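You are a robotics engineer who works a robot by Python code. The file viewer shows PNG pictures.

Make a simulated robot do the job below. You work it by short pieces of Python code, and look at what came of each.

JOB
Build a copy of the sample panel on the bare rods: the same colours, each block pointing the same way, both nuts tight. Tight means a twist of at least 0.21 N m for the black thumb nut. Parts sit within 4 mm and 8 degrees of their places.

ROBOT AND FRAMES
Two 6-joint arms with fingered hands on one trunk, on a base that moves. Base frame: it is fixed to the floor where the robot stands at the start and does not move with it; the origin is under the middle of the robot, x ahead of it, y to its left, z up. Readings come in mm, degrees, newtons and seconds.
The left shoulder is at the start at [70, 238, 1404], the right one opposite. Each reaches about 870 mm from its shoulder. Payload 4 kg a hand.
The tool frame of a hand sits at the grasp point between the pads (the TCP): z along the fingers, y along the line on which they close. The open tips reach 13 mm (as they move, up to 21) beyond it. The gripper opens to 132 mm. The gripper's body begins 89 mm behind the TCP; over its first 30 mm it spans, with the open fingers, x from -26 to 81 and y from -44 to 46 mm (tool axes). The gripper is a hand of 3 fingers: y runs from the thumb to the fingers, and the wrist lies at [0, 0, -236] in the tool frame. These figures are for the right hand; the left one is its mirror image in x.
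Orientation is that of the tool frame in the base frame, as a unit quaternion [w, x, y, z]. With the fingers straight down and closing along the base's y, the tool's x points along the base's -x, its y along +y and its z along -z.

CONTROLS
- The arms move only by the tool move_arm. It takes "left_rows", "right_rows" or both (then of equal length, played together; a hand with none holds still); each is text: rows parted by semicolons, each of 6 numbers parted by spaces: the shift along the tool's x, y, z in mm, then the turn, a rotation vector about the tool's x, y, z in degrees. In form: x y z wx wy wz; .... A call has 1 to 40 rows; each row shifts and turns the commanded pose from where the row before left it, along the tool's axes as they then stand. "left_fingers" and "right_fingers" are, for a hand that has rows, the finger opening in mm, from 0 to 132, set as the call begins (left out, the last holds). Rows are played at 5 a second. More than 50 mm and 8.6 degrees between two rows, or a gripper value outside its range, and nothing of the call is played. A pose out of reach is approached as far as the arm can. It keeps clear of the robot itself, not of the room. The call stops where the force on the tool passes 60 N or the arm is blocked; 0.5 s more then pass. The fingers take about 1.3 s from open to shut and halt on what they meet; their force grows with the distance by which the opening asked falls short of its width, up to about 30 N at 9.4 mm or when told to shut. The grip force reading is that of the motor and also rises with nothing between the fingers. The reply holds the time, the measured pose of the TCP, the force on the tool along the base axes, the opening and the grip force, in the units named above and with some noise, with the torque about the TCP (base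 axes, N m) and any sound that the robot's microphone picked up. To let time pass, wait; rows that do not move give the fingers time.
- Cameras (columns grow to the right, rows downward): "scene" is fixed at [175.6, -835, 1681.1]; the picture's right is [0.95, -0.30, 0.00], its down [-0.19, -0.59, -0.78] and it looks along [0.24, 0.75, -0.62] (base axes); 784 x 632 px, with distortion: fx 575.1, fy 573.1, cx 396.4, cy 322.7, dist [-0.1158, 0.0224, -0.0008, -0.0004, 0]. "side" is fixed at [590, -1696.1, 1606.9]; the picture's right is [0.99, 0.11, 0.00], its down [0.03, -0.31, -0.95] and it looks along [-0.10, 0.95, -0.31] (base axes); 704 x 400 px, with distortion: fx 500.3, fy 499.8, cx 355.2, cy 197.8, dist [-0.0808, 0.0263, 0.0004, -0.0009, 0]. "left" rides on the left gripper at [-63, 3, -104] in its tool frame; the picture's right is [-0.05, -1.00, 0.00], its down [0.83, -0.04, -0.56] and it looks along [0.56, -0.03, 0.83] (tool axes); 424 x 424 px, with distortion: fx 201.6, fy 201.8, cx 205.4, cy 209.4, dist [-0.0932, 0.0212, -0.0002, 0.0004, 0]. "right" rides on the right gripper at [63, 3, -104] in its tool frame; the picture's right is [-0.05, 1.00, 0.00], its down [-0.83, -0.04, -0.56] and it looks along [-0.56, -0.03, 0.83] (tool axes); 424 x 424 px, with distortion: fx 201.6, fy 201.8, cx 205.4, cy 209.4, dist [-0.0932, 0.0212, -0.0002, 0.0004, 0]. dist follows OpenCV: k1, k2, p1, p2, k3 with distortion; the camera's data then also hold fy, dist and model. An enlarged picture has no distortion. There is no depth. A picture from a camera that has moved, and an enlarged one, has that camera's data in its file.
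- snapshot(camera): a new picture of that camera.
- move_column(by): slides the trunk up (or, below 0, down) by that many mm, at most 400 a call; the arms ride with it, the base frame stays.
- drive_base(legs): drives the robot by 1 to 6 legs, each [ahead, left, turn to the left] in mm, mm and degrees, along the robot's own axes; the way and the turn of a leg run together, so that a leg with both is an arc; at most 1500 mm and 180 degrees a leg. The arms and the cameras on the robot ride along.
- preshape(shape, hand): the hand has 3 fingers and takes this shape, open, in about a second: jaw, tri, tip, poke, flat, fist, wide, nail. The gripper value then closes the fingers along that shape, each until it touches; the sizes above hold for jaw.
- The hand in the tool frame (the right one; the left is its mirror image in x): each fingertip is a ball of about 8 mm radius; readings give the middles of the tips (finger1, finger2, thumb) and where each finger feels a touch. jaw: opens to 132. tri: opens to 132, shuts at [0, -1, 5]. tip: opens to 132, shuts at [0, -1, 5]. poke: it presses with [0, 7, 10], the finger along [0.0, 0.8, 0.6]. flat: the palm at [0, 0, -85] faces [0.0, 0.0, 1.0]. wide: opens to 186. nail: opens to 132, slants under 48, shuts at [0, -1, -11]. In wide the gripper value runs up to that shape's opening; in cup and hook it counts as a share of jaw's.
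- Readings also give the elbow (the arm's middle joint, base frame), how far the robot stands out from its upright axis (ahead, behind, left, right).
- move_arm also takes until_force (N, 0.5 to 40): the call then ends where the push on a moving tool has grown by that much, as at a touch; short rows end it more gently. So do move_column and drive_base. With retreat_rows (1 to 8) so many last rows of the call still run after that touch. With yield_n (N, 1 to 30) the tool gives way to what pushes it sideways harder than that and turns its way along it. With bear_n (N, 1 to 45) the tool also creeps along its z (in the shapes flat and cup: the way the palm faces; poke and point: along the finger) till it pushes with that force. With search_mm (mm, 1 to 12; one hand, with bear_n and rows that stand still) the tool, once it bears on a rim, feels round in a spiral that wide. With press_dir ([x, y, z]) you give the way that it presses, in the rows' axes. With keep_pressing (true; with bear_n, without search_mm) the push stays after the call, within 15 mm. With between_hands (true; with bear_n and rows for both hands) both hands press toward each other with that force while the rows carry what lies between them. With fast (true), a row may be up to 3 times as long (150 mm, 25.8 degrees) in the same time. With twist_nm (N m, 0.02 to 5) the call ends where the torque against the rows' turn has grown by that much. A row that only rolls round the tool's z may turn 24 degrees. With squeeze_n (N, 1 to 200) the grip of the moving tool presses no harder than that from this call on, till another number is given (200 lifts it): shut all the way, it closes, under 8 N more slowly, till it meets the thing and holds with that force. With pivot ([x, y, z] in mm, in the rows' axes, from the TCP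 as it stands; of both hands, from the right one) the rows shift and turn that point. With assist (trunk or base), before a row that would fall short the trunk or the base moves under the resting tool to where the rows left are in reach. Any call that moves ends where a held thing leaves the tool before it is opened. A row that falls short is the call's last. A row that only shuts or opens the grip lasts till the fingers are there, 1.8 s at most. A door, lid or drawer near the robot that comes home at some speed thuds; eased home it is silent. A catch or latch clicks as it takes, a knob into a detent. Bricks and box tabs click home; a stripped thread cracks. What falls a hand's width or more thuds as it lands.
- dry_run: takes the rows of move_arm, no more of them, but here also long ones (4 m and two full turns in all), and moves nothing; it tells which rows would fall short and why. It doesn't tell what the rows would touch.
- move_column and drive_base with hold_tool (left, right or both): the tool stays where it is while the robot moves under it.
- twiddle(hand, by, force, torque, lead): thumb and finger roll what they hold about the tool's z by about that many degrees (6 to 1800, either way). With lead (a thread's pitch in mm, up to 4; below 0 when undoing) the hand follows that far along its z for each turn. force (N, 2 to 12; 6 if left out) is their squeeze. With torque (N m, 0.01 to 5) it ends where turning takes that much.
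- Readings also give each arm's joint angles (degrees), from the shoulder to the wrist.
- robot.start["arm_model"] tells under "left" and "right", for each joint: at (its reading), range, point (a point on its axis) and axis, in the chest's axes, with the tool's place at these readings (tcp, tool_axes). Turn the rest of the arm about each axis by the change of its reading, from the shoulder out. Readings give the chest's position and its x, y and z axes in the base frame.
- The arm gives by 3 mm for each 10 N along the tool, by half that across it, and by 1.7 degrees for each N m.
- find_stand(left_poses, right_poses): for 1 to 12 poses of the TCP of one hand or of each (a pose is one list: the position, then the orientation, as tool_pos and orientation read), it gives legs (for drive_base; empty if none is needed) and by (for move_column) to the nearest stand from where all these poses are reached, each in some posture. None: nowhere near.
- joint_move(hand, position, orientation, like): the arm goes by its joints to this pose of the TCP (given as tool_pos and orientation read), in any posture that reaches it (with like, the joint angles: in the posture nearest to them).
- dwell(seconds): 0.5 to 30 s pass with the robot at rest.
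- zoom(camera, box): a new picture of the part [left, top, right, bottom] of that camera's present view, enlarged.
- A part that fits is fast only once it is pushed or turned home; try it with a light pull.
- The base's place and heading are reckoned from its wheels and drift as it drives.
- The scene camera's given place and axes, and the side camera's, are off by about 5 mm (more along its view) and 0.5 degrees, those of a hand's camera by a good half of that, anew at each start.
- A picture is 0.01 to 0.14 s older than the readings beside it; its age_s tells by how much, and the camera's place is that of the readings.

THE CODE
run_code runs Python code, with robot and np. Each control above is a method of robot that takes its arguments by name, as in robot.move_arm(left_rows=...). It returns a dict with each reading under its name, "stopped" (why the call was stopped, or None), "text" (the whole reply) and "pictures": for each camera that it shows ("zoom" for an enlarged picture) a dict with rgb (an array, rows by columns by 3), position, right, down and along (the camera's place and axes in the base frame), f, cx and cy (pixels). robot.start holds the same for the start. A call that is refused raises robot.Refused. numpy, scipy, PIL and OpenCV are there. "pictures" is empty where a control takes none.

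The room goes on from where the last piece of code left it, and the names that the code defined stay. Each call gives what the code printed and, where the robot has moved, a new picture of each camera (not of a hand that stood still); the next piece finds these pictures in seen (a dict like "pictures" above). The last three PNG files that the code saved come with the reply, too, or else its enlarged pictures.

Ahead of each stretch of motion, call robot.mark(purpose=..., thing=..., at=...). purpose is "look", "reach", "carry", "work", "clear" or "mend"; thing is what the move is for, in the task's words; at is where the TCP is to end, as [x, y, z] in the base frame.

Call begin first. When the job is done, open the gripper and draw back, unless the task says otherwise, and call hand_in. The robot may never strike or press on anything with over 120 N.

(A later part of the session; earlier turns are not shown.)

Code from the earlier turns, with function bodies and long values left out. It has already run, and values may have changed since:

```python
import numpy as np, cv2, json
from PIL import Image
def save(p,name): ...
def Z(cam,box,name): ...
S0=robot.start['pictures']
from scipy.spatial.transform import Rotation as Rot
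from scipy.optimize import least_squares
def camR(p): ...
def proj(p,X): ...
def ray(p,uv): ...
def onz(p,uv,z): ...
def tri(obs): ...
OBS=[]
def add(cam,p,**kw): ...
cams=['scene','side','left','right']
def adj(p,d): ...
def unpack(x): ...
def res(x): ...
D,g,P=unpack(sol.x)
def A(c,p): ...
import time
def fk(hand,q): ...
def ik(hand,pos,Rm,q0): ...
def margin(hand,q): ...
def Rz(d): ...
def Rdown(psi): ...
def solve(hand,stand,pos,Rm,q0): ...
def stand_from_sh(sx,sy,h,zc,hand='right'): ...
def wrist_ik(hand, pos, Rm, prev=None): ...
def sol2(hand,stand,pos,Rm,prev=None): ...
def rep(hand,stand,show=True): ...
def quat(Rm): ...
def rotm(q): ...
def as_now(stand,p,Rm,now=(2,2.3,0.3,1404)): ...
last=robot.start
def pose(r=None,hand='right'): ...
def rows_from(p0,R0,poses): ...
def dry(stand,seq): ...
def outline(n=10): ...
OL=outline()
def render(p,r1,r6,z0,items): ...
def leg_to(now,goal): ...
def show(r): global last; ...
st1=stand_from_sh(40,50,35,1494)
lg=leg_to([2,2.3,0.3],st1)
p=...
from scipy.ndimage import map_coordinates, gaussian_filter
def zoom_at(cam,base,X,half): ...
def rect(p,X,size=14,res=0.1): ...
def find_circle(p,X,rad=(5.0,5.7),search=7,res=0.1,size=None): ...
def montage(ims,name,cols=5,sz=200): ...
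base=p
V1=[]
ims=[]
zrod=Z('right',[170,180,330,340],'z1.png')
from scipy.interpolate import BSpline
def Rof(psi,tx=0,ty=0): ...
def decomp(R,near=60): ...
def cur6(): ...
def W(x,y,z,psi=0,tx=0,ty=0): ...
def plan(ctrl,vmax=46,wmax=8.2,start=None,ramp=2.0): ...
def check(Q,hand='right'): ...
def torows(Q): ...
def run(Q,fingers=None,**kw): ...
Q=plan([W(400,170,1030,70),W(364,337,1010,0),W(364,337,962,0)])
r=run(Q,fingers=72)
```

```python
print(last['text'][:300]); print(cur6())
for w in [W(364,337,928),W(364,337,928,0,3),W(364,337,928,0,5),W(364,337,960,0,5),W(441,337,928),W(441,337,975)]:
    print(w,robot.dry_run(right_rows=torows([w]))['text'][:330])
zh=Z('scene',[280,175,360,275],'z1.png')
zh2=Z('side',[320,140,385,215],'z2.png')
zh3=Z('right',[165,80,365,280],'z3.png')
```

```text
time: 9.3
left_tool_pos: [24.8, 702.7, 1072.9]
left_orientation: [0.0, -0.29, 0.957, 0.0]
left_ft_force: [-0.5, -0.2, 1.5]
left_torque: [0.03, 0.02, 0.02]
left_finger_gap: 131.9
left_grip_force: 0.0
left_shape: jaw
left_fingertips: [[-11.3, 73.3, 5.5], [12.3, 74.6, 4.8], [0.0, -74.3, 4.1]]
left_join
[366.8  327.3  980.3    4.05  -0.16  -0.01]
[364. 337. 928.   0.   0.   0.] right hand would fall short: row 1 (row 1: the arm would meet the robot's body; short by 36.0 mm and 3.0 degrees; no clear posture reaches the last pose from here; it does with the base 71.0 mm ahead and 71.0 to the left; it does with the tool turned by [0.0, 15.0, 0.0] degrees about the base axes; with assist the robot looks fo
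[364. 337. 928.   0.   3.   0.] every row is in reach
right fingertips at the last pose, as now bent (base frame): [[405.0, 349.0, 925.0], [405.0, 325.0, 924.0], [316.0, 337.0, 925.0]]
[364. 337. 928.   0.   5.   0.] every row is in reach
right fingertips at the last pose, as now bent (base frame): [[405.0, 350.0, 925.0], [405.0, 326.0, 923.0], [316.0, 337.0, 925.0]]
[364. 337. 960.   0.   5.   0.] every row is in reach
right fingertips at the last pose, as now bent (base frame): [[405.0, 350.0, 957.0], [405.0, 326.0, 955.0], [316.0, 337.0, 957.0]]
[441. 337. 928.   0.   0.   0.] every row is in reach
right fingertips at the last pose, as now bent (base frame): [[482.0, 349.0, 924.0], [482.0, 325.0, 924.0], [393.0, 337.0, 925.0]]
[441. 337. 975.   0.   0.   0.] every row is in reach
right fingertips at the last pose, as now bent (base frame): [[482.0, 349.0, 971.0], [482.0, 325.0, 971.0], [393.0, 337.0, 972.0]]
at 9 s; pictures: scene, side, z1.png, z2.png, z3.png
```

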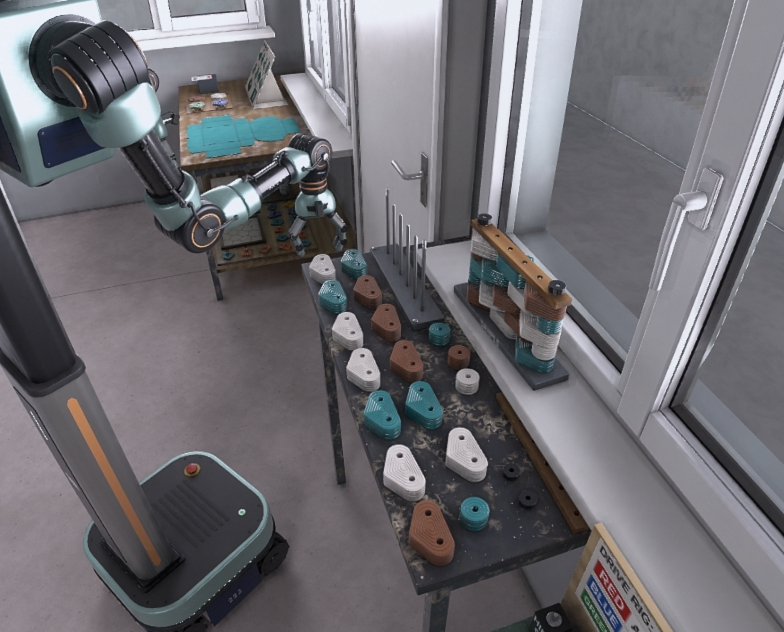

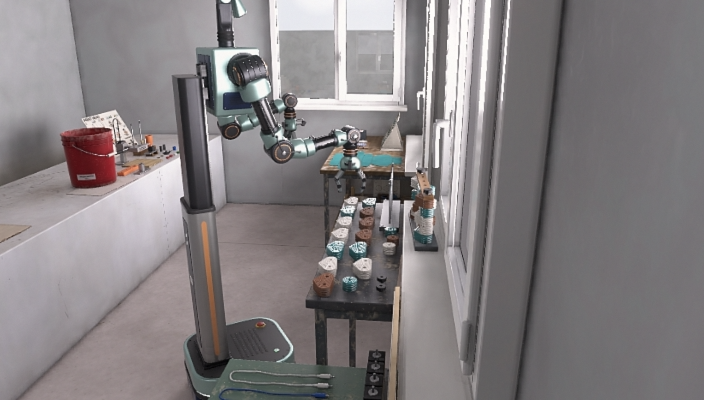

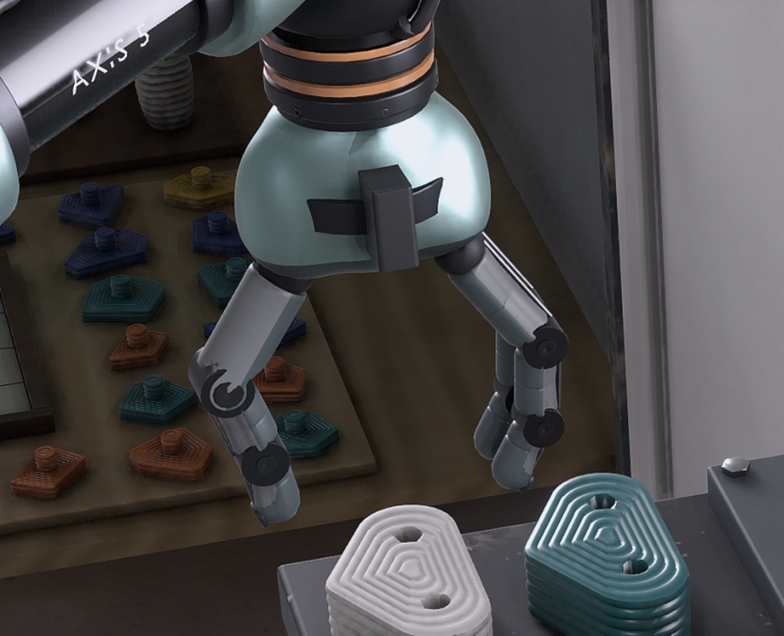

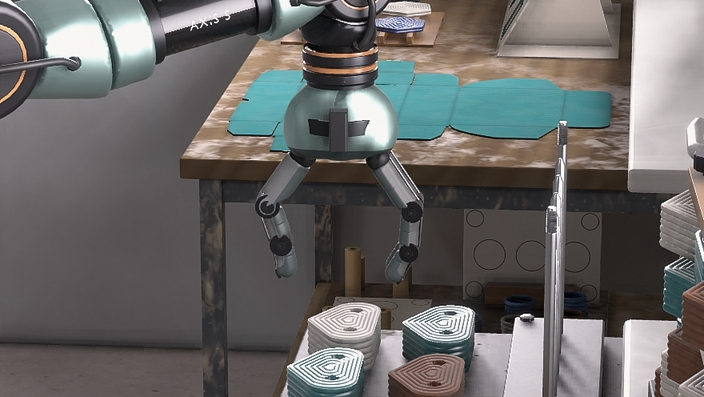

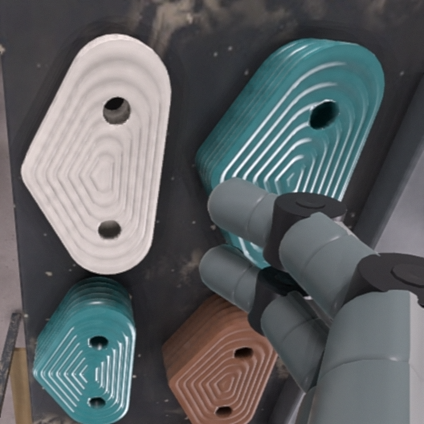

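```python
base=robot.snapshot(camera='right')['pictures']['right']; V2=[]; ims=[]
for n in ['A1a','A1b','A2a','A2b','B1a','B2a','B2b','A3a']:
    z=zoom_at('right',base,P[n],35); Y,uv,rr,v=find_circle(z,P[n]+[1.5,1.5,0],search=5,rad=(4.8,5.3)); V2.append((z,n,uv)); ims.append((n,v)); print(n,Y-P[n],round(rr,2))
montage(ims,'m.png',4)
im=rect(zh3,[405,335,929.1],size=80,res=0.2).copy()
for x in range(330,490,10): cv2.line(im,(int((x-325)/.2),0),(int((x-325)/.2),12),(255,255,0)); cv2.putText(im,str(x),(int((x-325)/.2)-14,26),0,0.45,(255,255,0))
Image.fromarray(im).save('r.png')
zrod2=Z('right',[344,80,424,240],'z1.png')
```

```text
A1a [6.8 1.6 0. ] 4.8
A1b [6.8  3.05 0.  ] 4.85
A2a [6.8 3.  0. ] 4.6
A2b [6.8 3.4 0. ] 5.2
B1a [6.45 1.8  0.  ] 5.0
B2a [6.4  2.75 0.  ] 4.6
B2b [6.6 3.3 0. ] 4.95
A3a [6.8 5.3 0. ] 4.6
at 9 s; pictures: m.png, r.png, z1.png
```

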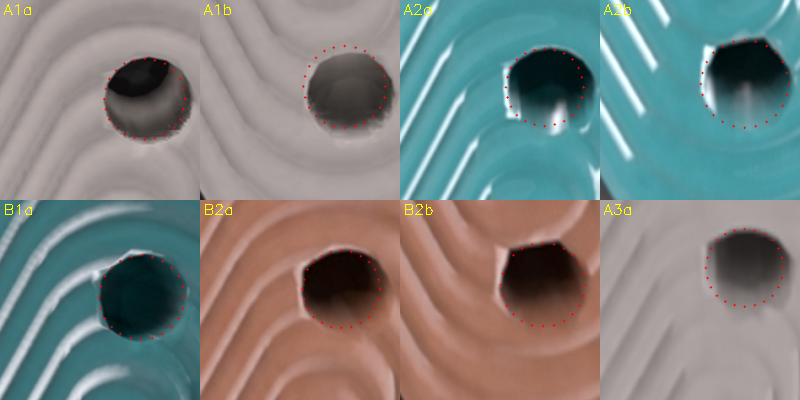

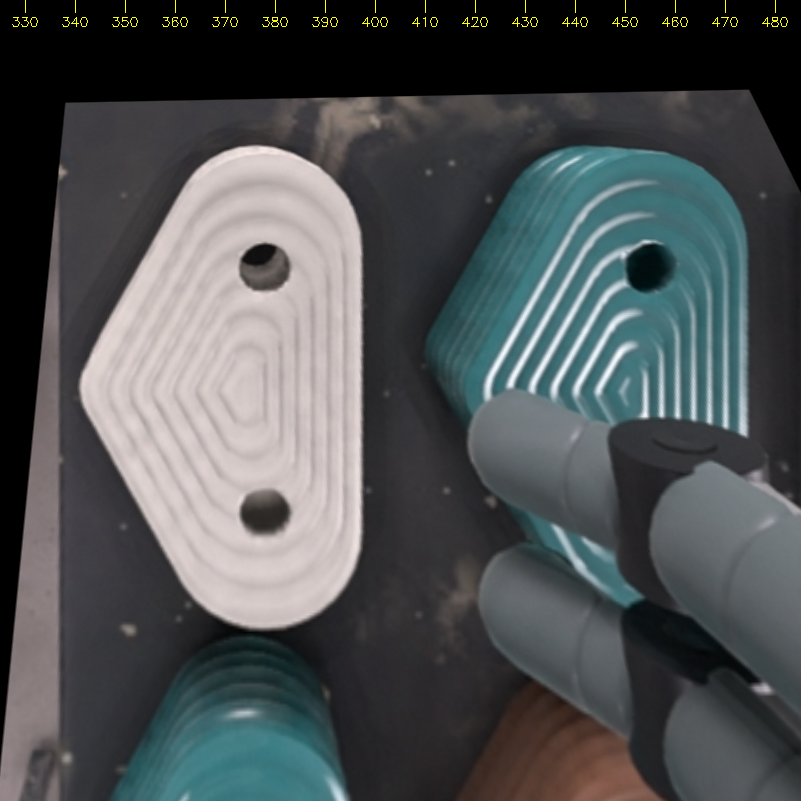

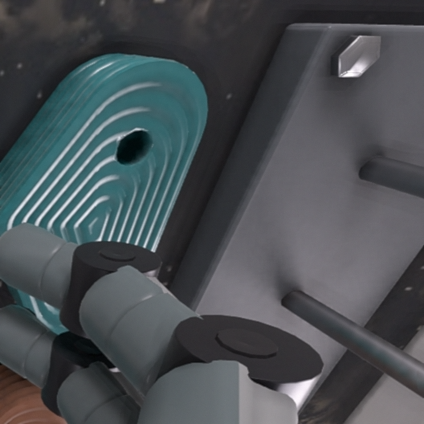

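```python
V2=[]; ims=[]
for n in ['A1a','A1b','A2a','A2b','B1a','B2a','B2b','A3a']:
    z=zoom_at('right',base,P[n]+[7,2,0],35); Y,uv,rr,v=find_circle(z,P[n]+[7,2.5,0],search=4,rad=(4.8,5.2)); V2.append((z,n,uv)); ims.append((n,v)); print(n,Y-P[n],round(rr,2))
montage(ims,'m.png',4)
zf=Z('right',[250,155,322,227],'z1.png'); zt=Z('right',[100,160,172,232],'z2.png')
p0,R0=pose()
for t_,z in zip(last['right_fingertips'],[zf,zf,zt]):
    cpos=np.array(z['position'])-R0@[63,3,-104]
    X=cpos+R0@t_; print(t_,proj(z,X),8*z['f']/np.linalg.norm(X-z['position']))
```

```text
A1a [7.25 1.55 0.  ] 5.0
A1b [7.45 2.25 0.  ] 4.95
A2a [7.4  2.65 0.  ] 5.0
A2b [7.2  4.05 0.  ] 4.6
B1a [6.55 1.75 0.  ] 5.0
B2a [6.6  2.65 0.  ] 4.65
B2b [6.5  3.45 0.  ] 4.9
A3a [7.5  5.25 0.  ] 4.6
[12.4, 43.8, 4.4] [[165.99 130.86]] 71.12969875870773
[-12.7, 44.2, 5.2] [[134.63 326.  ]] 64.62635936506635
[0.5, -45.6, 4.3] [[204.5  238.39]] 67.67184998617041
at 9 s; pictures: m.png, z1.png, z2.png
```

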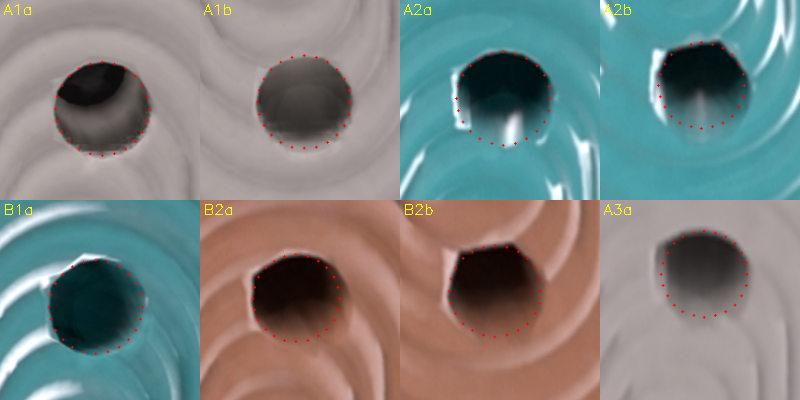

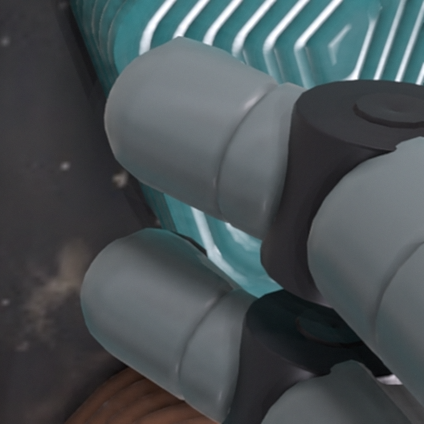

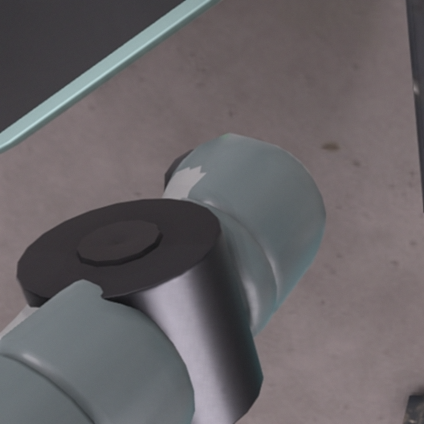

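```python
OB=[]  # (camera, view id, stand, picture, name, uv, sigma px)
for c,p,n,uv in OBS: OB.append((c,c+'0',0,p,n,np.array(uv,float),1.3))
for z,n,uv in V1: OB.append(('right','v1',1,z,n,uv,1.3))
for z,n,uv in V2: OB.append(('right','v2',1,z,n,uv,1.3 if n in('A1a','A1b','B1a','A2a') else 3))
for n,uv in dict(r6b=(75,85),r5b=(140,117),r4b=(201,147),r3b=(256,173),r2b=(307,198),r6t=(57,381),r5t=(169,369),r4t=(265,400),bolt2=(50,32)).items(): OB.append(('right','v1',1,zrod,n,np.array(uv,float),2 if n[-1]=='b' else 1.2))
for n,uv in dict(r1b=(367,170),r2b=(290,299)).items(): OB.append(('right','v2',1,zrod2,n,np.array(uv,float),3))
TIPS=[(zf,[12.2,44,4.8],(180,110)),(zf,[-12.2,44,4.8],(148,296)),(zt,[0,-45.3,4.3],(255,205))]
Rcam_tool=camR(zf)@R0   # camera axes in tool frame (rows)
def camfix(p,cam,he,vw=np.zeros(6),od=np.zeros(3)):
    # he: mount error in the camera's axes; vw: reading error; od: odometry -> world
    q=dict(p); Rc=camR(p); pos=np.array(p['position'],float)+he[:3]@Rc
    Rc=Rot.from_rotvec(np.radians(he[3:])).as_matrix()@Rc
    Rv=Rot.from_rotvec(np.radians(vw[3:])).as_matrix(); Rc=Rc@Rv.T; pos=pos+vw[:3]
    Ro=Rz(od[2]); c0=np.array([450,150,0]); pos=Ro@(pos-c0)+c0+[od[0],od[1],0]; Rc=Rc@Ro.T
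    q['position']=pos; q['right'],q['down'],q['along']=Rc; return q
def BA(OB,Pinit,nst=1):
    nm=sorted({o[4] for o in OB}); vws=sorted({o[1] for o in OB if o[0] in('left','right')})
    o1=24; o2=o1+3*nst; o3=o2+6*len(vws); o4=o3+8
    def un(x):
        return ({c:x[6*i:6*i+6] for i,c in enumerate(cams)},[np.zeros(3)]+[x[o1+3*i:o1+3*i+3] for i in range(nst)],
            {v:x[o2+6*i:o2+6*i+6] for i,v in enumerate(vws)},x[o3:o4],{n:x[o4+3*i:o4+3*i+3] for i,n in enumerate(nm)})
    def f(x):
        HE,OD,VW,g,Pp=un(x); r=[]; cache={}
        for c,v,s,p,n,uv,sg in OB:
            if id(p) not in cache: cache[id(p)]=camfix(p,c,HE[c],VW.get(v,np.zeros(6)),OD[s])
            r.append((proj(cache[id(p)],Pp[n])[0]-uv)/sg)
        for c in cams:
            s=(5,0.4) if c in('scene','side') else (2.5,0.28); r+= [HE[c][:3]/s[0],HE[c][3:]/s[1]]
        for v in vws: r+=[VW[v][:3]/1.0,VW[v][3:]/0.15]
        for o in OD[1:]: r.append(o/[8,8,0.8])
        for z,t_,uv in TIPS:
            q=dict(z); q['position']=np.array([63,3,-104.]); q['right'],q['down'],q['along']=Rcam_tool
            r.append((proj(camfix(q,'right',HE['right']),t_)[0]-uv)/[18,10])
        for n in nm:
            if n[0] in 'ABS': r.append([(Pp[n][2]-g[0])/0.15])
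            if n[0] in 'AB' and n[-1]=='a' and n[:-1]+'b' in Pp: r.append([(np.linalg.norm(Pp[n]-Pp[n[:-1]+'b'])-50)/0.1])
            if n[0]=='r' and n[-1]=='b':
                i=int(n[1]); r+=[[(Pp[n][2]-g[2])/0.2],(Pp[n][:2]-Pp[n[:-1]+'t'][:2])/0.2,(Pp[n]-(Pp['r1b']+(Pp['r6b']-Pp['r1b'])*(i-1)/5))/0.1,[(Pp[n[:-1]+'t'][2]-g[6 if i in(1,6) else 7])/0.15]]
            if n[0]=='N': r.append([(Pp[n][2]-g[3])/0.2])
            if n[:3]=='bar': r.append([(Pp[n][2]-g[4])/0.2])
            if n[:3]=='bol': r.append([(Pp[n][2]-g[5])/0.2])
        r.append([(np.linalg.norm(Pp['r1b']-Pp['r6b'])-250)/0.1,g[1]])
        return np.concatenate([np.ravel(a) for a in r])
    x0=np.r_[np.zeros(o3),930,0,917,915,912,920,1095,1078,np.concatenate([Pinit[n] for n in nm])]
    s=least_squares(f,x0,loss='soft_l1',x_scale='jac',max_nfev=25); return un(s.x)+(np.sqrt(np.mean(s.fun**2)),)
t=time.time(); HE,OD,VW,g,PW,rms=BA(OB,P); print(time.time()-t,rms); print(HE,OD,VW,g,sep='\n')
def w2o(X,od):
    c0=np.array([450,150,0]); return Rz(od[2]).T@(np.array(X)-[od[0],od[1],0]-c0)+c0
PO={n:w2o(X,OD[1]) for n,X in PW.items()}
for n in PO: print(n,PO[n],end='; ')
```

```text
12.213137149810791 0.49333016665505575
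{'scene': array([ 1.61, -0.45,  9.93,  0.03, -0.12, -0.18]), 'side': array([ 1.11, -0.22, -1.04,  0.01, -0.14, -0.08]), 'left': array([-0.9 ,  0.78,  0.67,  0.09,  0.02,  0.07]), 'right': array([-0.64,  0.88, -0.53, -0.01,  0.17,  0.18])}
[array([0., 0., 0.]), array([-1.1 , -0.03,  0.01])]
{'left0': array([-0.32,  0.32,  0.02,  0.01,  0.02,  0.02]), 'right0': array([ 1.31, -1.31,  0.13, -0.05, -0.04,  0.01]), 'v1': array([-0.66,  0.02, -0.53, -0.13,  0.09,  0.06]), 'v2': array([-4.78, -0.34,  0.96, -0.08,  0.04, -0.07])}
[ 929.12   -0.    917.92  914.99  912.67  920.51 1094.89 1078.07]
A1a [371.95 360.16 929.13]; A1b [371.94 310.2  929.11]; A2a [369.87 242.8  929.19]; A2b [371.05 192.83 929.14]; A3a [372.18 112.61 929.09]; A3b [372.07  62.62 929.13]; A4a [372.18 -10.82 929.12]; A4b [372.25 -60.79 929.09]; A5a [ 372.15 -134.28  929.12]; A5b [ 372.09 -184.27  929.12]; A6b [ 369.64 -314.74  929.12]; A7a [ 371.76 -381.25  929.11]; A7b [ 371.71 -431.24  929.14]; B1a [449.86 359.92 929.12]; B1b [449.66 309.92 929.14]; B2a [449.52 236.41 929.15]; B2b [449.8  186.4  929.13]; B3a [460.55 115.19 929.13]; B3b [455.38  65.47 929.13]; B4a [458.76 -13.17 929.13]; B4b [457.84 -63.14 929.1 ]; B5a [ 449.68 -134.22  929.1 ]; B5b [ 450.58 -184.21  929.14]; B6a [ 475.7  -261.8   929.12]; B6b [ 477.85 -311.75  929.13]; N1 [ 531.98 -341.    914.98]; N2 [ 532.73 -397.48  914.99]; S1 [545.46  19.18 929.13]; S2 [555.99 -59.94 929.09]; S3 [ 544.74 -127.88  929.09]; S4 [ 441.23 -397.21  929.11]; bar4 [ 595.54 -346.36  912.68]; bar5 [ 593.89 -396.32  912.66]; bar6 [ 591.94 -446.18  912.66]; bolt1 [511.73 385.39 920.49]; bolt2 [511.16  71.57 920.52]; r1b [537.38 352.65 917.92]; r1t [ 537.38  352.64 1094.87]; r2b [537.48 302.65 917.92]; r2t [ 537.47  302.64 1078.05]; r3b [537.58 252.65 917.92]; r3t [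 537.56  252.64 1078.06]; r4b [537.69 202.65 917.92]; r4t [ 537.72  202.62 1078.08]; r5b [537.8  152.66 917.92]; r5t [ 537.83  152.64 1078.09]; r6b [537.89 102.66 917.92]; r6t [ 537.82  102.74 1094.9 ];
at 9 s; pictures: none, as the robot has not moved
```

```python
p0,R0=pose(); print(p0, np.array(base['position'])-R0@[63,3,-104], np.array(zf['position'])-R0@[63,3,-104])
c=np.array(last['chest position']); Rc=np.array(last['chest axes']).T
pf,Rf,_=fk('right',last['right_joint angles']); print(c+Rc@pf, decomp(Rc@Rf), c, last['robot x, y, heading'])
print(np.round(Rcam_tool,4).tolist())
print(np.round(camR(S0['right'])@rotm(robot.start['right_orientation']),4).tolist())
_ls=least_squares
def least_squares(f,x0,**kw):
    if kw.get('loss'): kw['f_scale']=4
    return _ls(f,x0,**kw)
HE,OD,VW,g,PW,rms=BA(OB,PW); print(rms); print(HE,OD,VW,g,sep='\n')
PO={n:w2o(X,OD[1]) for n,X in PW.items()}
for n in ['A1a','A1b','r1t','r6t']: print(n,PO[n],end='; ')
```

```text
[366.8 327.3 980.3] [366.37 328.35 980.98] [366.37 328.35 980.98]
[364.4  327.25 982.59] (np.float64(3.9743891752597733), np.float64(0.04652132317926704), np.float64(-0.1448835317874604)) [-143.3  198.3 1492.3] [-147.9, 198.7, 34.0]
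[[-0.0518, 0.9986, -0.0002], [-0.8323, -0.0431, -0.5526], [-0.5519, -0.0284, 0.8334]]
[[-0.0549, 0.9986, 0.0011], [-0.8313, -0.0451, -0.5539], [-0.5529, -0.0313, 0.8326]]
0.33749393571630903
{'scene': array([ 1.59, -3.88,  4.65,  0.13, -0.12, -0.2 ]), 'side': array([-1.24, -1.83, -5.47,  0.02, -0.22,  0.04]), 'left': array([-2.28,  1.22, -0.44,  0.1 ,  0.01,  0.07]), 'right': array([-2.51,  2.96, -1.54,  0.02,  0.23,  0.21])}
[array([0., 0., 0.]), array([-4.07,  2.07, -0.  ])]
{'left0': array([-0.14,  0.35,  0.17,  0.01,  0.03,  0.01]), 'right0': array([ 0.1 , -0.41,  0.03, -0.04, -0.02, -0.01]), 'v1': array([-0.07, -0.22, -0.77, -0.12,  0.05,  0.06]), 'v2': array([ 0.01,  0.26,  0.42, -0.04, -0.02, -0.05])}
[ 930.14    0.    918.81  916.47  913.99  921.44 1096.41 1079.58]
A1a [374.89 359.47 930.13]; A1b [374.89 309.5  930.12]; r1t [ 540.86  351.92 1096.41]; r6t [ 541.47  101.99 1096.42];
at 9 s; pictures: none, as the robot has not moved
```

```python
for i in range(3):
    r=robot.dry_run(right_rows='0 0 0 0 0 0'); print(r['text'])
print(r.keys())
print([p0+R0@t_ for t_ in last['right_fingertips']])
for n in PO: print(n,PO[n],end='; ')
```

```text
every row is in reach
right fingertips at the last pose, as now bent (base frame): [[407.0, 342.0, 977.0], [409.0, 319.0, 977.0], [319.0, 324.0, 978.0]]
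every row is in reach
right fingertips at the last pose, as now bent (base frame): [[407.0, 342.0, 977.0], [409.0, 319.0, 977.0], [319.0, 324.0, 978.0]]
every row is in reach
right fingertips at the last pose, as now bent (base frame): [[407.0, 342.0, 977.0], [409.0, 319.0, 977.0], [319.0, 324.0, 978.0]]
dict_keys(['stopped', 'text', 'every row is in reach', 'right fingertips at the last pose, as now bent (base frame)', 'pictures'])
[array([409.62, 342.75, 975.86]), array([411.79, 317.74, 975.13]), array([321.28, 324.57, 976.  ])]
A1a [374.89 359.47 930.13]; A1b [374.89 309.5  930.12]; A2a [372.83 241.81 930.2 ]; A2b [374.02 191.84 930.14]; A3a [375.15 111.36 930.1 ]; A3b [375.03  61.37 930.14]; A4a [375.16 -12.42 930.13]; A4b [375.19 -62.41 930.11]; A5a [ 375.13 -136.29  930.14]; A5b [ 375.11 -186.29  930.14]; A6b [ 372.81 -317.46  930.14]; A7a [ 374.91 -384.35  930.14]; A7b [ 374.84 -434.35  930.15]; B1a [453.02 359.29 930.13]; B1b [452.88 309.28 930.17]; B2a [452.7  235.46 930.15]; B2b [453.01 185.45 930.14]; B3a [463.81 113.96 930.15]; B3b [458.67  64.23 930.13]; B4a [462.06 -14.83 930.14]; B4b [461.11 -64.82 930.12]; B5a [ 453.01 -136.32  930.09]; B5b [ 453.81 -186.31  930.16]; B6a [ 478.97 -264.12  930.13]; B6b [ 481.1  -314.07  930.14]; N1 [ 535.48 -344.15  916.46]; N2 [ 536.25 -400.79  916.47]; S1 [549.12  17.72 930.15]; S2 [559.72 -61.74 930.11]; S3 [ 548.37 -129.96  930.12]; S4 [ 444.61 -400.31  930.13]; bar4 [ 599.45 -349.46  914.01]; bar5 [ 597.85 -399.58  913.98]; bar6 [ 595.94 -449.62  913.98]; bolt1 [515.02 384.81 921.42]; bolt2 [514.68  70.29 921.46]; r1b [540.87 351.92 918.82]; r1t [ 540.86  351.92 1096.41]; r2b [541.   301.92 918.82]; r2t [ 540.99  301.91 1079.56]; r3b [541.14 251.92 918.81]; r3t [ 541.12  251.91 1079.57]; r4b [541.28 201.92 918.81]; r4t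 [ 541.31  201.9  1079.59]; r5b [541.43 151.92 918.81]; r5t [ 541.46  151.91 1079.6 ]; r6b [541.55 101.93 918.81]; r6t [ 541.47  101.99 1096.42];
at 9 s; pictures: scene, side
```

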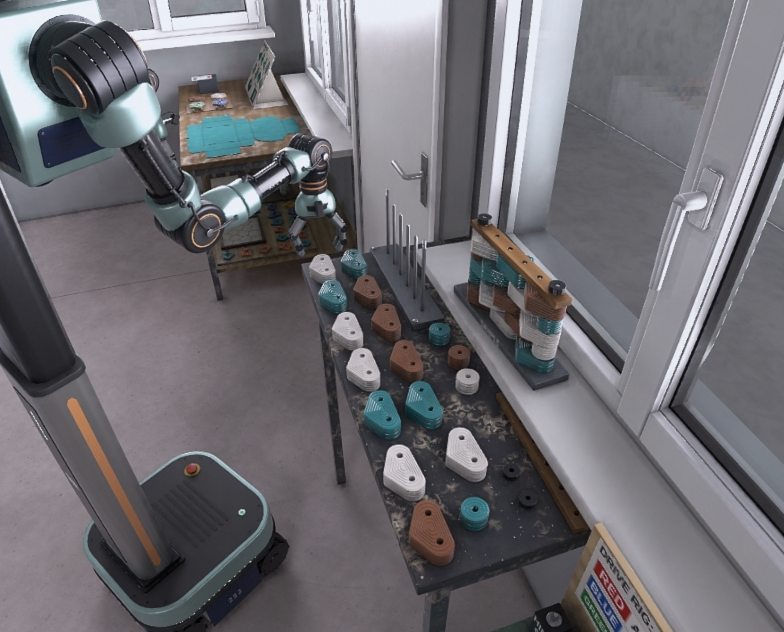

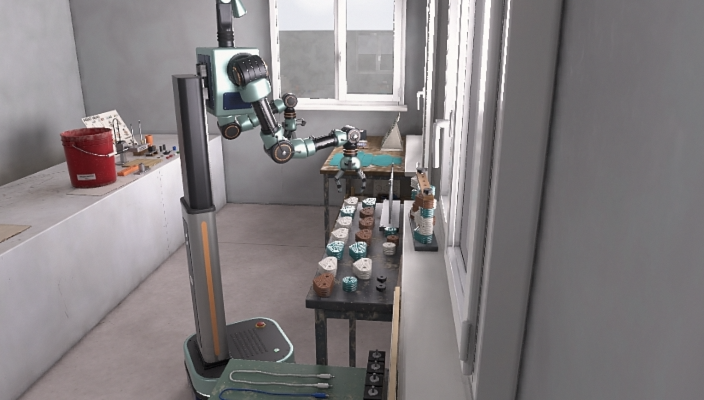

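```python
est=cur6(); est[:3]=[366.5,328.0,980.8]
def cur6r(r):
    p,R=pose(r); return np.r_[p,decomp(R,80)]
def cur6(): return est.copy()
def torows(Q):
    return rows_from(est[:3],Rof(*est[3:]),[(w[:3],Rof(*w[3:])) for w in Q])
def run(Q,fingers=None,trust=None,nocheck=False,**kw):
    global est
    Q=np.atleast_2d(Q); rows=torows(Q)
    if not nocheck:
        d=robot.dry_run(right_rows=rows)['text']
        assert d.startswith('every row'), d
    if fingers is not None: kw['right_fingers']=fingers
    r=robot.move_arm(right_rows=rows,**kw); m=cur6r(r)
    L=np.linalg.norm(Q[-1][:3]-est[:3])+abs(Q[-1][3]-est[3])
    w=trust if trust is not None else (0.5 if L>60 else 0.75)
    if r['stopped'] or np.linalg.norm(m[:3]-Q[-1][:3])>5: w=0
    est=w*Q[-1]+(1-w)*m
    show(r); print('    off',m-Q[-1]); return r
def Hc(p): return camfix(p,'right',HE['right'])
def holes(pred,search=4,cam='right',rad=(4.8,5.2),half=35):
    base=robot.snapshot(camera=cam)['pictures'][cam]; out={}; ims=[]
    for n,X in pred.items():
        z=Hc(zoom_at(cam,Hc(base),X,half)); Y,uv,rr,v=find_circle(z,X,search=search,rad=rad); out[n]=(Y,z,uv); ims.append((n,v)); print(n,Y,Y-X,round(rr,2))
    return out,ims,base
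Q=plan([W(366.8,334.3,968,0,4),W(366.8,334.3,948,0,4)],vmax=20)
r=run(Q,fingers=63); print(r['right_fingertips'])
o,ims,base=holes({n:PO[n] for n in ['A1a','A1b','B1a']}); montage(ims,'m.png')
zg=Z('right',[130,100,330,300],'z1.png')
print(np.array(base['position'])-Rof(*est[3:])@[63,3,-104],est)
```

```text
t 10.5 stop None | pos [365.2, 333.3, 947.9] F [-0.6, 0.8, 0.0] T [0.04, 0.02, 0.0] gap 61.8 grip 0.0 q [13.4, -7.9, 0.0, 80.8, -4.4, -92.0, 35.3] chest 1492.3
    off [-1.6  -1.   -0.1  -0.24 -0.11  0.15]
[[12.4, 40.1, 5.9], [-12.2, 39.4, 5.9], [0.4, -40.2, 4.9]]
A1a [373.89 358.62 930.13] [-1.   -0.85  0.  ] 5.1
A1b [373.94 308.6  930.12] [-0.95 -0.9   0.  ] 5.0
B1a [452.37 358.44 930.13] [-0.65 -0.85  0.  ] 5.1
[364.06 334.46 948.59] [366.4  334.05 947.98  -0.06   3.97   0.04]
at 11 s; pictures: scene, right, side, m.png, z1.png
```

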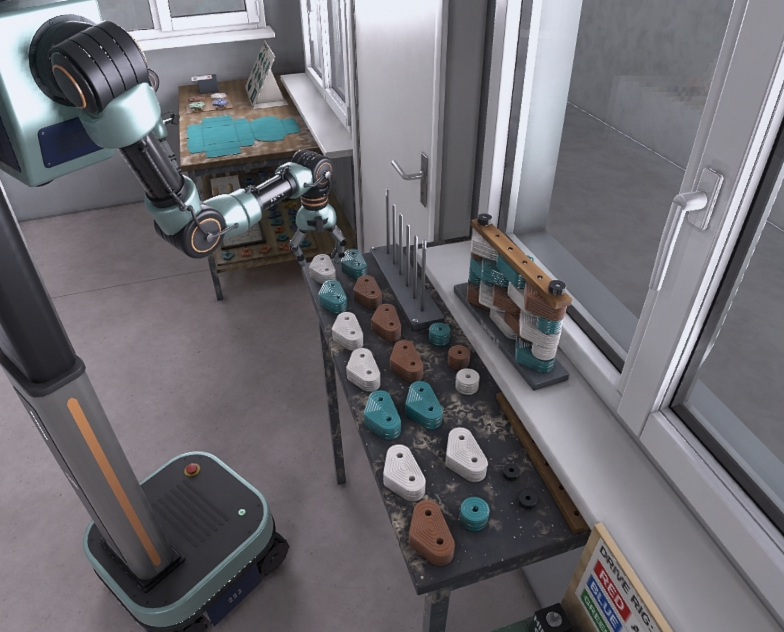

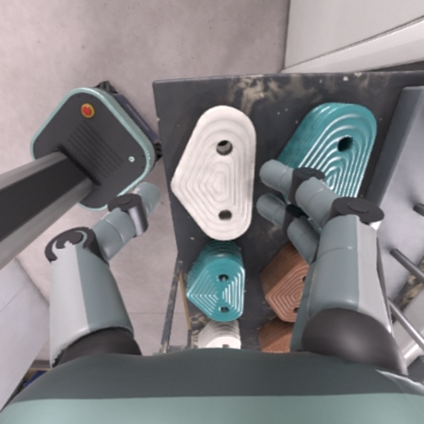

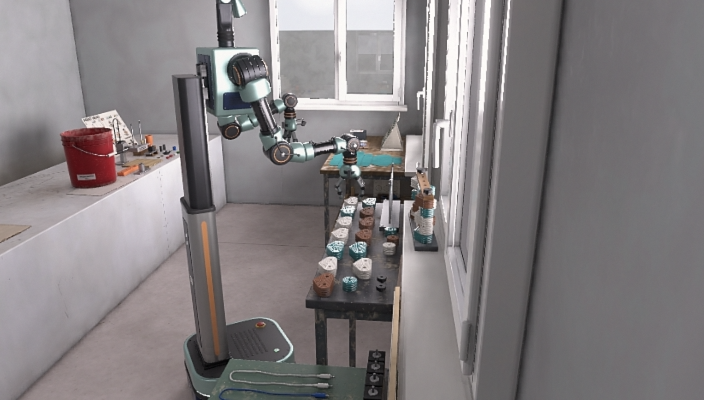

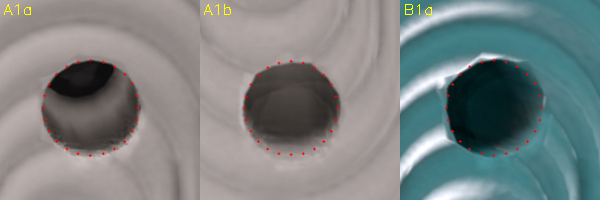

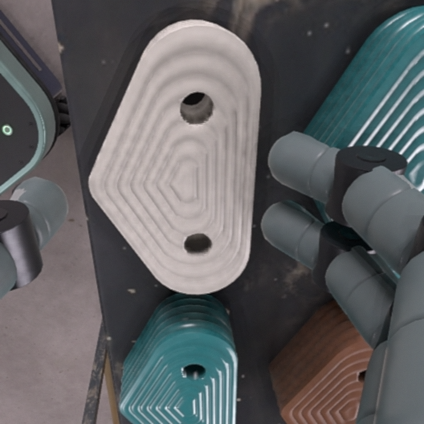

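```python
def toolpos(base): return np.array(base['position'])-Rof(*est[3:])@[63,3,-104]
def localize(o,base,ref):
    global est
    d=np.mean([ref[n]-o[n][0] for n in o],0); t_=toolpos(base); est[:2]=(t_+d)[:2]; est[2]=0.5*(est[2]+t_[2]); print('est',est)
localize(o,base,PO)
Q=plan([W(365.8,334.2,927.5,0,4)],vmax=8,ramp=1)
r=run(Q,until_force=6)
def grip(sq=20,n=1):
    global est
    r=robot.move_arm(right_rows='; '.join(['0 0 0 0 0 0']*n),right_fingers=0,squeeze_n=sq); show(r); print(r['right_fingertips']); return r
if not r['stopped']:
    r=grip(); print(r['text'])
    o,ims,base=holes({n:PO[n] for n in ['A1a','A1b','B1a']}); montage(ims,'m.png'); print(toolpos(base))
    zg=Z('right',[130,100,330,300],'z1.png')
```

```text
est [364.93 335.33 948.28  -0.06   3.97   0.04]
t 12.0 stop None | pos [364.6, 331.7, 929.2] F [-0.6, -0.3, -0.6] T [-0.03, -0.01, 0.0] gap 61.8 grip 0.1 q [13.4, -7.3, 0.0, 77.4, -3.9, -88.5, 35.4] chest 1492.3
    off [-1.2  -2.5   1.7  -0.24 -0.11  0.15]
t 13.1 stop None | pos [364.9, 331.7, 928.8] F [-0.3, 0.2, -0.2] T [0.0, 0.0, 0.01] gap 52.2 grip 19.8 q [13.5, -7.3, 0.0, 77.3, -3.9, -88.4, 35.4] chest 1492.3
    right_touch [[12.6, 29.0, 4.9], [-12.0, 29.0, 4.8], [1.1, -29.1, 4.2]]
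[[11.7, 35.6, 5.3], [-12.1, 35.2, 4.9], [-0.5, -34.9, 4.5]]
time: 13.1
left_tool_pos: [24.9, 702.8, 1072.8]
left_orientation: [0.0, -0.29, 0.957, 0.0]
left_ft_force: [0.0, -0.1, -0.6]
left_mean force: [-0.22, 0.04, 0.08]
left_torque: [0.01, -0.02, -0.01]
left_finger_gap: 131.9
left_grip_force: 0.1
left_shape: jaw
left_fingertips: [[-11.3, 73.3, 5.5], [12.3, 74.6, 4.8], [0.0, -74.3, 4.1]]
left_joint angles: [5.2, 22.8, 0.0, 112.0, 25.3, -115.2, 99.2]
left_elbow: [-239.0, 568.2, 1200.1]
right_tool_pos: [364.9, 331.7, 928.8]
right_orientation: [-0.025, 0.708, 0.705, 0.023]
right_ft_force: [-0.3, 0.2, -0.2]
right_mean force: [0.01, -0.1, -0.05]
right_torque: [0.0, 0.0, 0.01]
right_finger_gap: 52.2
right_grip_force: 19.8
right_shape: jaw
right_fingertips: [[11.7, 35.6, 5.3], [-12.1, 35.2, 4.9], [-0.5, -34.9, 4.5]]
right_touch: [[12.6, 29.0, 4.9], [-12.0, 29.0, 4.8], [1.1, -29.1, 4.2]]
right_joint angles: [13.5, -7.3, 0.0, 77.3, -3.9, -88.4, 35.4]
right_elbow: [107.5, 130.2, 1190.6]
right joints allow a turn about the tool's z of: [130.0, -200.0]
trunk travel left (down, up): [-938.0, 2.0]
robot x, y, heading: [-147.9, 198.7, 34.0]
stands out: [567.0, 260.0, 428.0, 298.0]
chest position: [-143.2, 198.4, 1492.3]
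chest axes: [[0.8322, 0.5545, -0.0023], [-0.5545, 0.8322, -0.0005], [0.0016, 0.0017, 1.0]]
A1a [374.14 358.97 930.13] [-0.75 -0.5   0.  ] 5.05
A1b [373.89 309.15 930.12] [-1.   -0.35  0.  ] 4.95
B1a [453.12 358.79 930.13] [ 0.1 -0.5  0. ] 5.05
[365.36 332.66 928.39]
at 13 s; pictures: scene, right, side, m.png, z1.png
```

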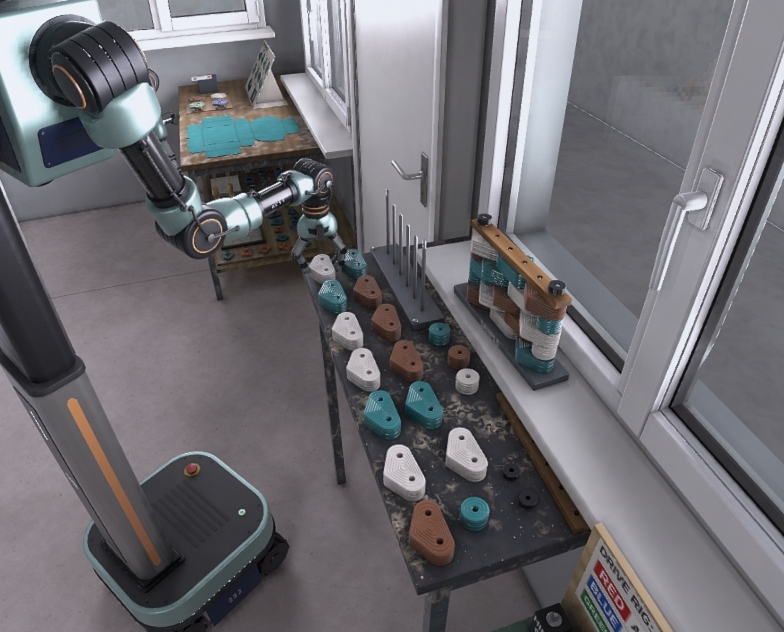

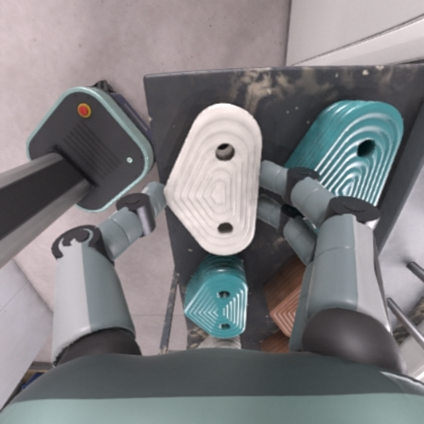

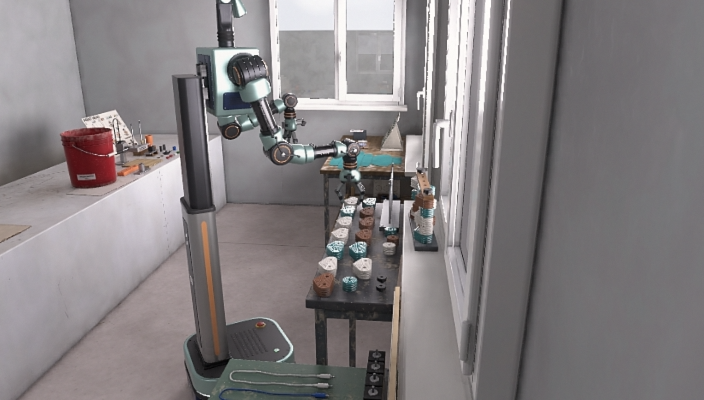

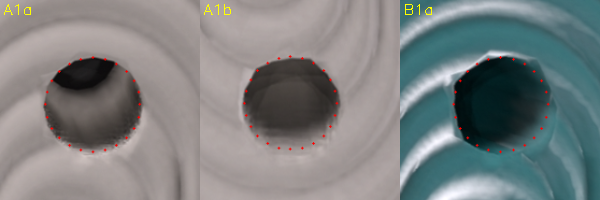

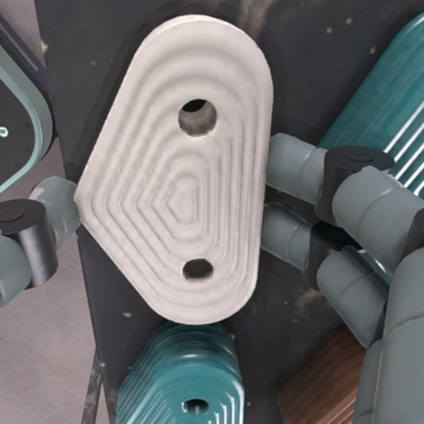

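```python
def record_hold(o,base,na,nb=None,ztop=930.1):
    global hold
    R=Rof(*est[3:]); Rp=Rcam_tool.T@camR(base); Rp=Rp.T   # tool axes as the picture's reading has them
    t_=np.array(base['position'])-Rp@[63,3,-104]
    a=Rp.T@(o[na][0]-t_); b=Rp.T@(o[nb or na][0]-t_)
    hold=dict(a=a,b=b,up=Rp.T@[0,0,1.]); print('hold',hold)
record_hold(o,base,'A1a','A1b')
ROD={i:PO['r%dt'%i].copy() for i in range(1,7)}
def place_pose(i,j,zbottom,turn=False,h=30):
    # tool pose that puts hole a/b over rods i/j (i the far rod), the part level
    u=hold['a']-hold['b']; up=hold['up']; d=ROD[1]-ROD[6]; d[2]=0; d/=np.linalg.norm(d)
    if np.linalg.norm(u)<1: u=np.array([1.,0,0])
    u=u-up*(u@up); u/=np.linalg.norm(u)
    if turn: d=-d
    R=np.c_[d,np.cross([0,0,1.],d),[0,0,1.]]@np.c_[u,np.cross(up,u),up].T
    c=(ROD[i]+ROD[j])/2; c[2]=zbottom+h
    return np.r_[c-R@((hold['a']+hold['b'])/2),decomp(R,90)]
def clearance(Q,part=True):
    # smallest distance of hand and part to the rods along a path
    pts=[]
    for sy in(1,-1):
        for x in ((12,-12) if sy>0 else (0,)):
            for y,z in [(36,5),(49,-15),(55,-45),(45,-65)]: pts.append((x,sy*y,z,10))
    for x in(-20,0,20,45,70):
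        for y in(-35,0,35): pts.append((x,y,-96,11))
    if part:
        c=(hold['a']+hold['b'])/2; rnd=np.linalg.norm(hold['a']-hold['b'])<1
        for ox,oy in (OL if not rnd else 22*np.c_[np.cos(np.arange(12)*.524),np.sin(np.arange(12)*.524)]):
            for dz in(0,30): pts.append(tuple(c+[oy,ox,0]-hold['up']*dz)+(0,))
    pts=np.array(pts); out=[]
    for w in Q:
        X=w[:3]+pts[:,:3]@Rof(*w[3:]).T; m=1e9
        for t_ in ROD.values():
            m=min(m,(np.sqrt(((X[:,:2]-t_[:2])**2).sum(1)+np.maximum(0,X[:,2]-t_[2])**2)-4-pts[:,3]).min())
        out.append(round(m))
    return out
tgt=place_pose(3,4,1088,True); print(tgt)
Q=plan([W(366,331,990,5,4,0),W(420,280,1080,80,5,-10),W(490,235,1150,160,0,-10),tgt+[0,0,22,0,0,0],tgt])
for w,c_,k in zip(Q,check(Q),clearance(Q)): print(w,c_,k)
print(robot.dry_run(right_rows=torows(Q))['text'])
```

```text
hold {'a': array([26.79,  8.62,  0.24]), 'b': array([-22.93,   8.54,  -3.02]), 'up': array([ 0.07,  0.  , -1.  ])}
[ 549.79  228.78 1116.47  180.24   -3.75    0.05]
[366.14 332.5  942.82   1.81   3.99  -0.07] (16, 2, 0) 107
[369.08 329.15 964.97   7.11   4.04  -0.58] (16, 2, 0) 104
[374.22 323.98 986.    15.06   4.1   -1.45] (16, 2, 0) 100
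[ 379.67  318.76 1001.88   23.      4.15   -2.34] (15, 6, 0) 97
[ 385.32  313.52 1015.15   30.95    4.19   -3.23] (14, 6, 0) 94
[ 391.09  308.3  1026.8    38.9     4.2    -4.1 ] (12, 6, 0) 91
[ 396.96  303.1  1037.35   46.85    4.19   -4.94] (11, 6, 0) 90
[ 402.94  297.92 1047.1    54.81    4.15   -5.74] (10, 6, 0) 84
[ 409.    292.78 1056.28   62.77    4.08   -6.5 ] (9, 6, 0) 78
[ 415.16  287.69 1065.04   70.73    3.98   -7.19] (8, 6, 0) 71
[ 421.41  282.66 1073.52   78.7     3.84   -7.81] (7, 6, 0) 65
[ 427.79  277.7  1081.79   86.68    3.64   -8.34] (6, 6, 0) 60
[ 434.33  272.83 1089.82   94.66    3.39   -8.77] (5, 6, 0) 55
[ 441.08  268.03 1097.58  102.64    3.1    -9.1 ] (4, 6, 0) 50
[ 448.11  263.32 1105.03  110.63    2.74   -9.3 ] (4, 6, 0) 46
[ 455.49  258.71 1112.11  118.61    2.33   -9.37] (3, 6, 0) 43
[ 463.33  254.21 1118.75  126.59    1.86   -9.28] (2, 6, 0) 41
[ 471.77  249.84 1124.86  134.57    1.32   -9.  ] (1, 6, 0) 39
[ 481.04  245.62 1130.29  142.52    0.71   -8.48] (0, 6, 0) 37
[ 491.45  241.58 1134.82  150.44    0.02   -7.66] (0, 6, 0) 35
[ 503.46  237.79 1138.08  158.3    -0.78   -6.43] (0, 6, 0) 33
[ 517.35  234.29 1139.38  166.06   -1.68   -4.73] (0, 6, 0) 31
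[ 533.3   231.15 1136.95  173.67   -2.71   -2.51] (1, 6, 0) 27
[ 545.34  229.32 1129.23  178.62   -3.47   -0.67] (2, 6, 0) 23
[ 549.79  228.78 1116.47  180.24   -3.75    0.05] (4, 6, 0) 19
every row is in reach
right fingertips at the last pose, as now bent (base frame): [[515.0, 215.0, 1112.0], [515.0, 239.0, 1111.0], [585.0, 228.0, 1113.0]]
at 13 s; pictures: scene, side
```

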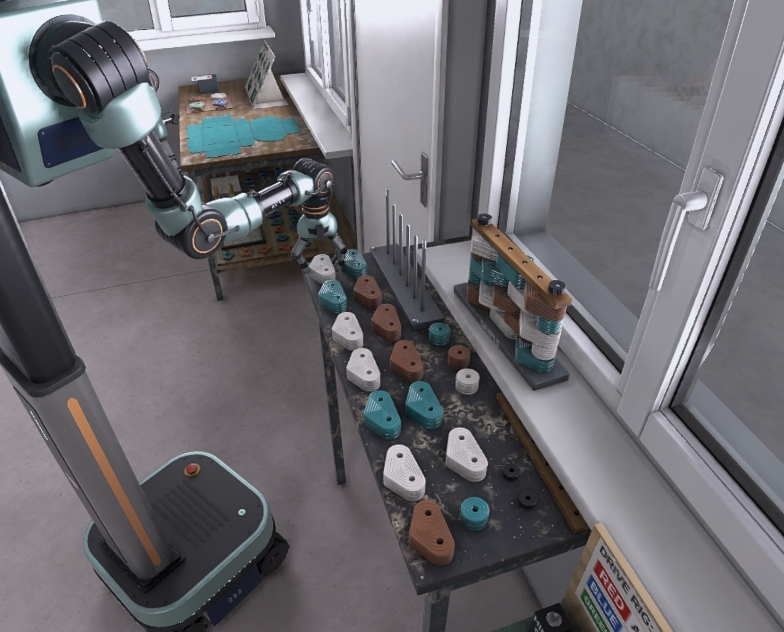

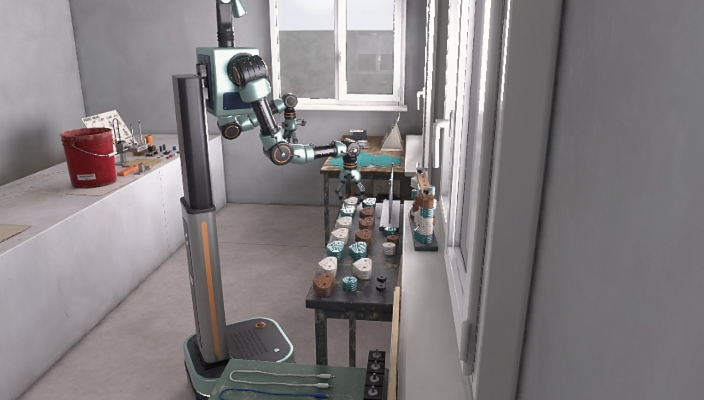

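```python
robot.mark(purpose='carry',thing='white block, course 1, rods 3-4',at=[550,229,1000])
Q=plan([W(365.5,332,995,2,4,0),W(420,280,1075,80,5,-11),W(490,235,1140,160,0,-11),tgt+[0,0,16,0,0,0],tgt])
print(min(check(Q)),min(clearance(Q)))
r=run(Q)
def inhand(search=3):
    base=robot.snapshot(camera='right')['pictures']['right']; Rp=camR(base).T@Rcam_tool; t_=np.array(base['position'])-Rp@[63,3,-104]
    pred={k:t_+Rp@hold[k] for k in (('a','b') if np.linalg.norm(hold['a']-hold['b'])>1 else ('a',))}
    o,ims,base=holes(pred,search=search); return o,ims,base
o,ims,base=inhand(); montage(ims,'m.png')
def overlay(p,name,extra=[]):
    im=p['rgb'].copy()
    for i,t_ in ROD.items():
        for dz in (0,15,40,80,120,t_[2]-918.8):
            uv=proj(p,t_-[0,0,dz])[0]
            if np.all(np.abs(uv)<3000): cv2.circle(im,tuple(int(round(v)) for v in uv),1,(255,0,0),-1)
    for X in extra: cv2.circle(im,tuple(int(round(v)) for v in proj(p,X)[0]),2,(0,255,0),-1)
    if name: Image.fromarray(im).save(name)
    return im
zv=Hc(Z('right',[130,40,330,240],'z1.png')); overlay(zv,'z1.png')
zsd=Z('side',[360,140,420,206],'z2.png')
```

```text
(1, 6, 0) 19
t 19.1 stop None | pos [550.7, 228.1, 1116.7] F [-0.1, -0.5, -2.5] T [0.04, -0.02, 0.02] gap 52.1 grip 20.4 q [40.8, 13.6, 0.0, 68.2, 7.4, -111.1, -153.2] chest 1493.1
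    right_touch [[11.5, 29.3, 4.9], [-10.9, 29.0, 4.4], [1.2, -28.4, 4.5]]
    off [ 0.91 -0.68  0.23  0.    0.1   0.02]
a [ 542.77  202.15 1117.42] [ 0.1 -0.1  0. ] 5.05
b [ 542.68  252.28 1117.6 ] [0.1 0.2 0. ] 5.15
at 19 s; pictures: scene, right, side, m.png, z1.png, z2.png
```

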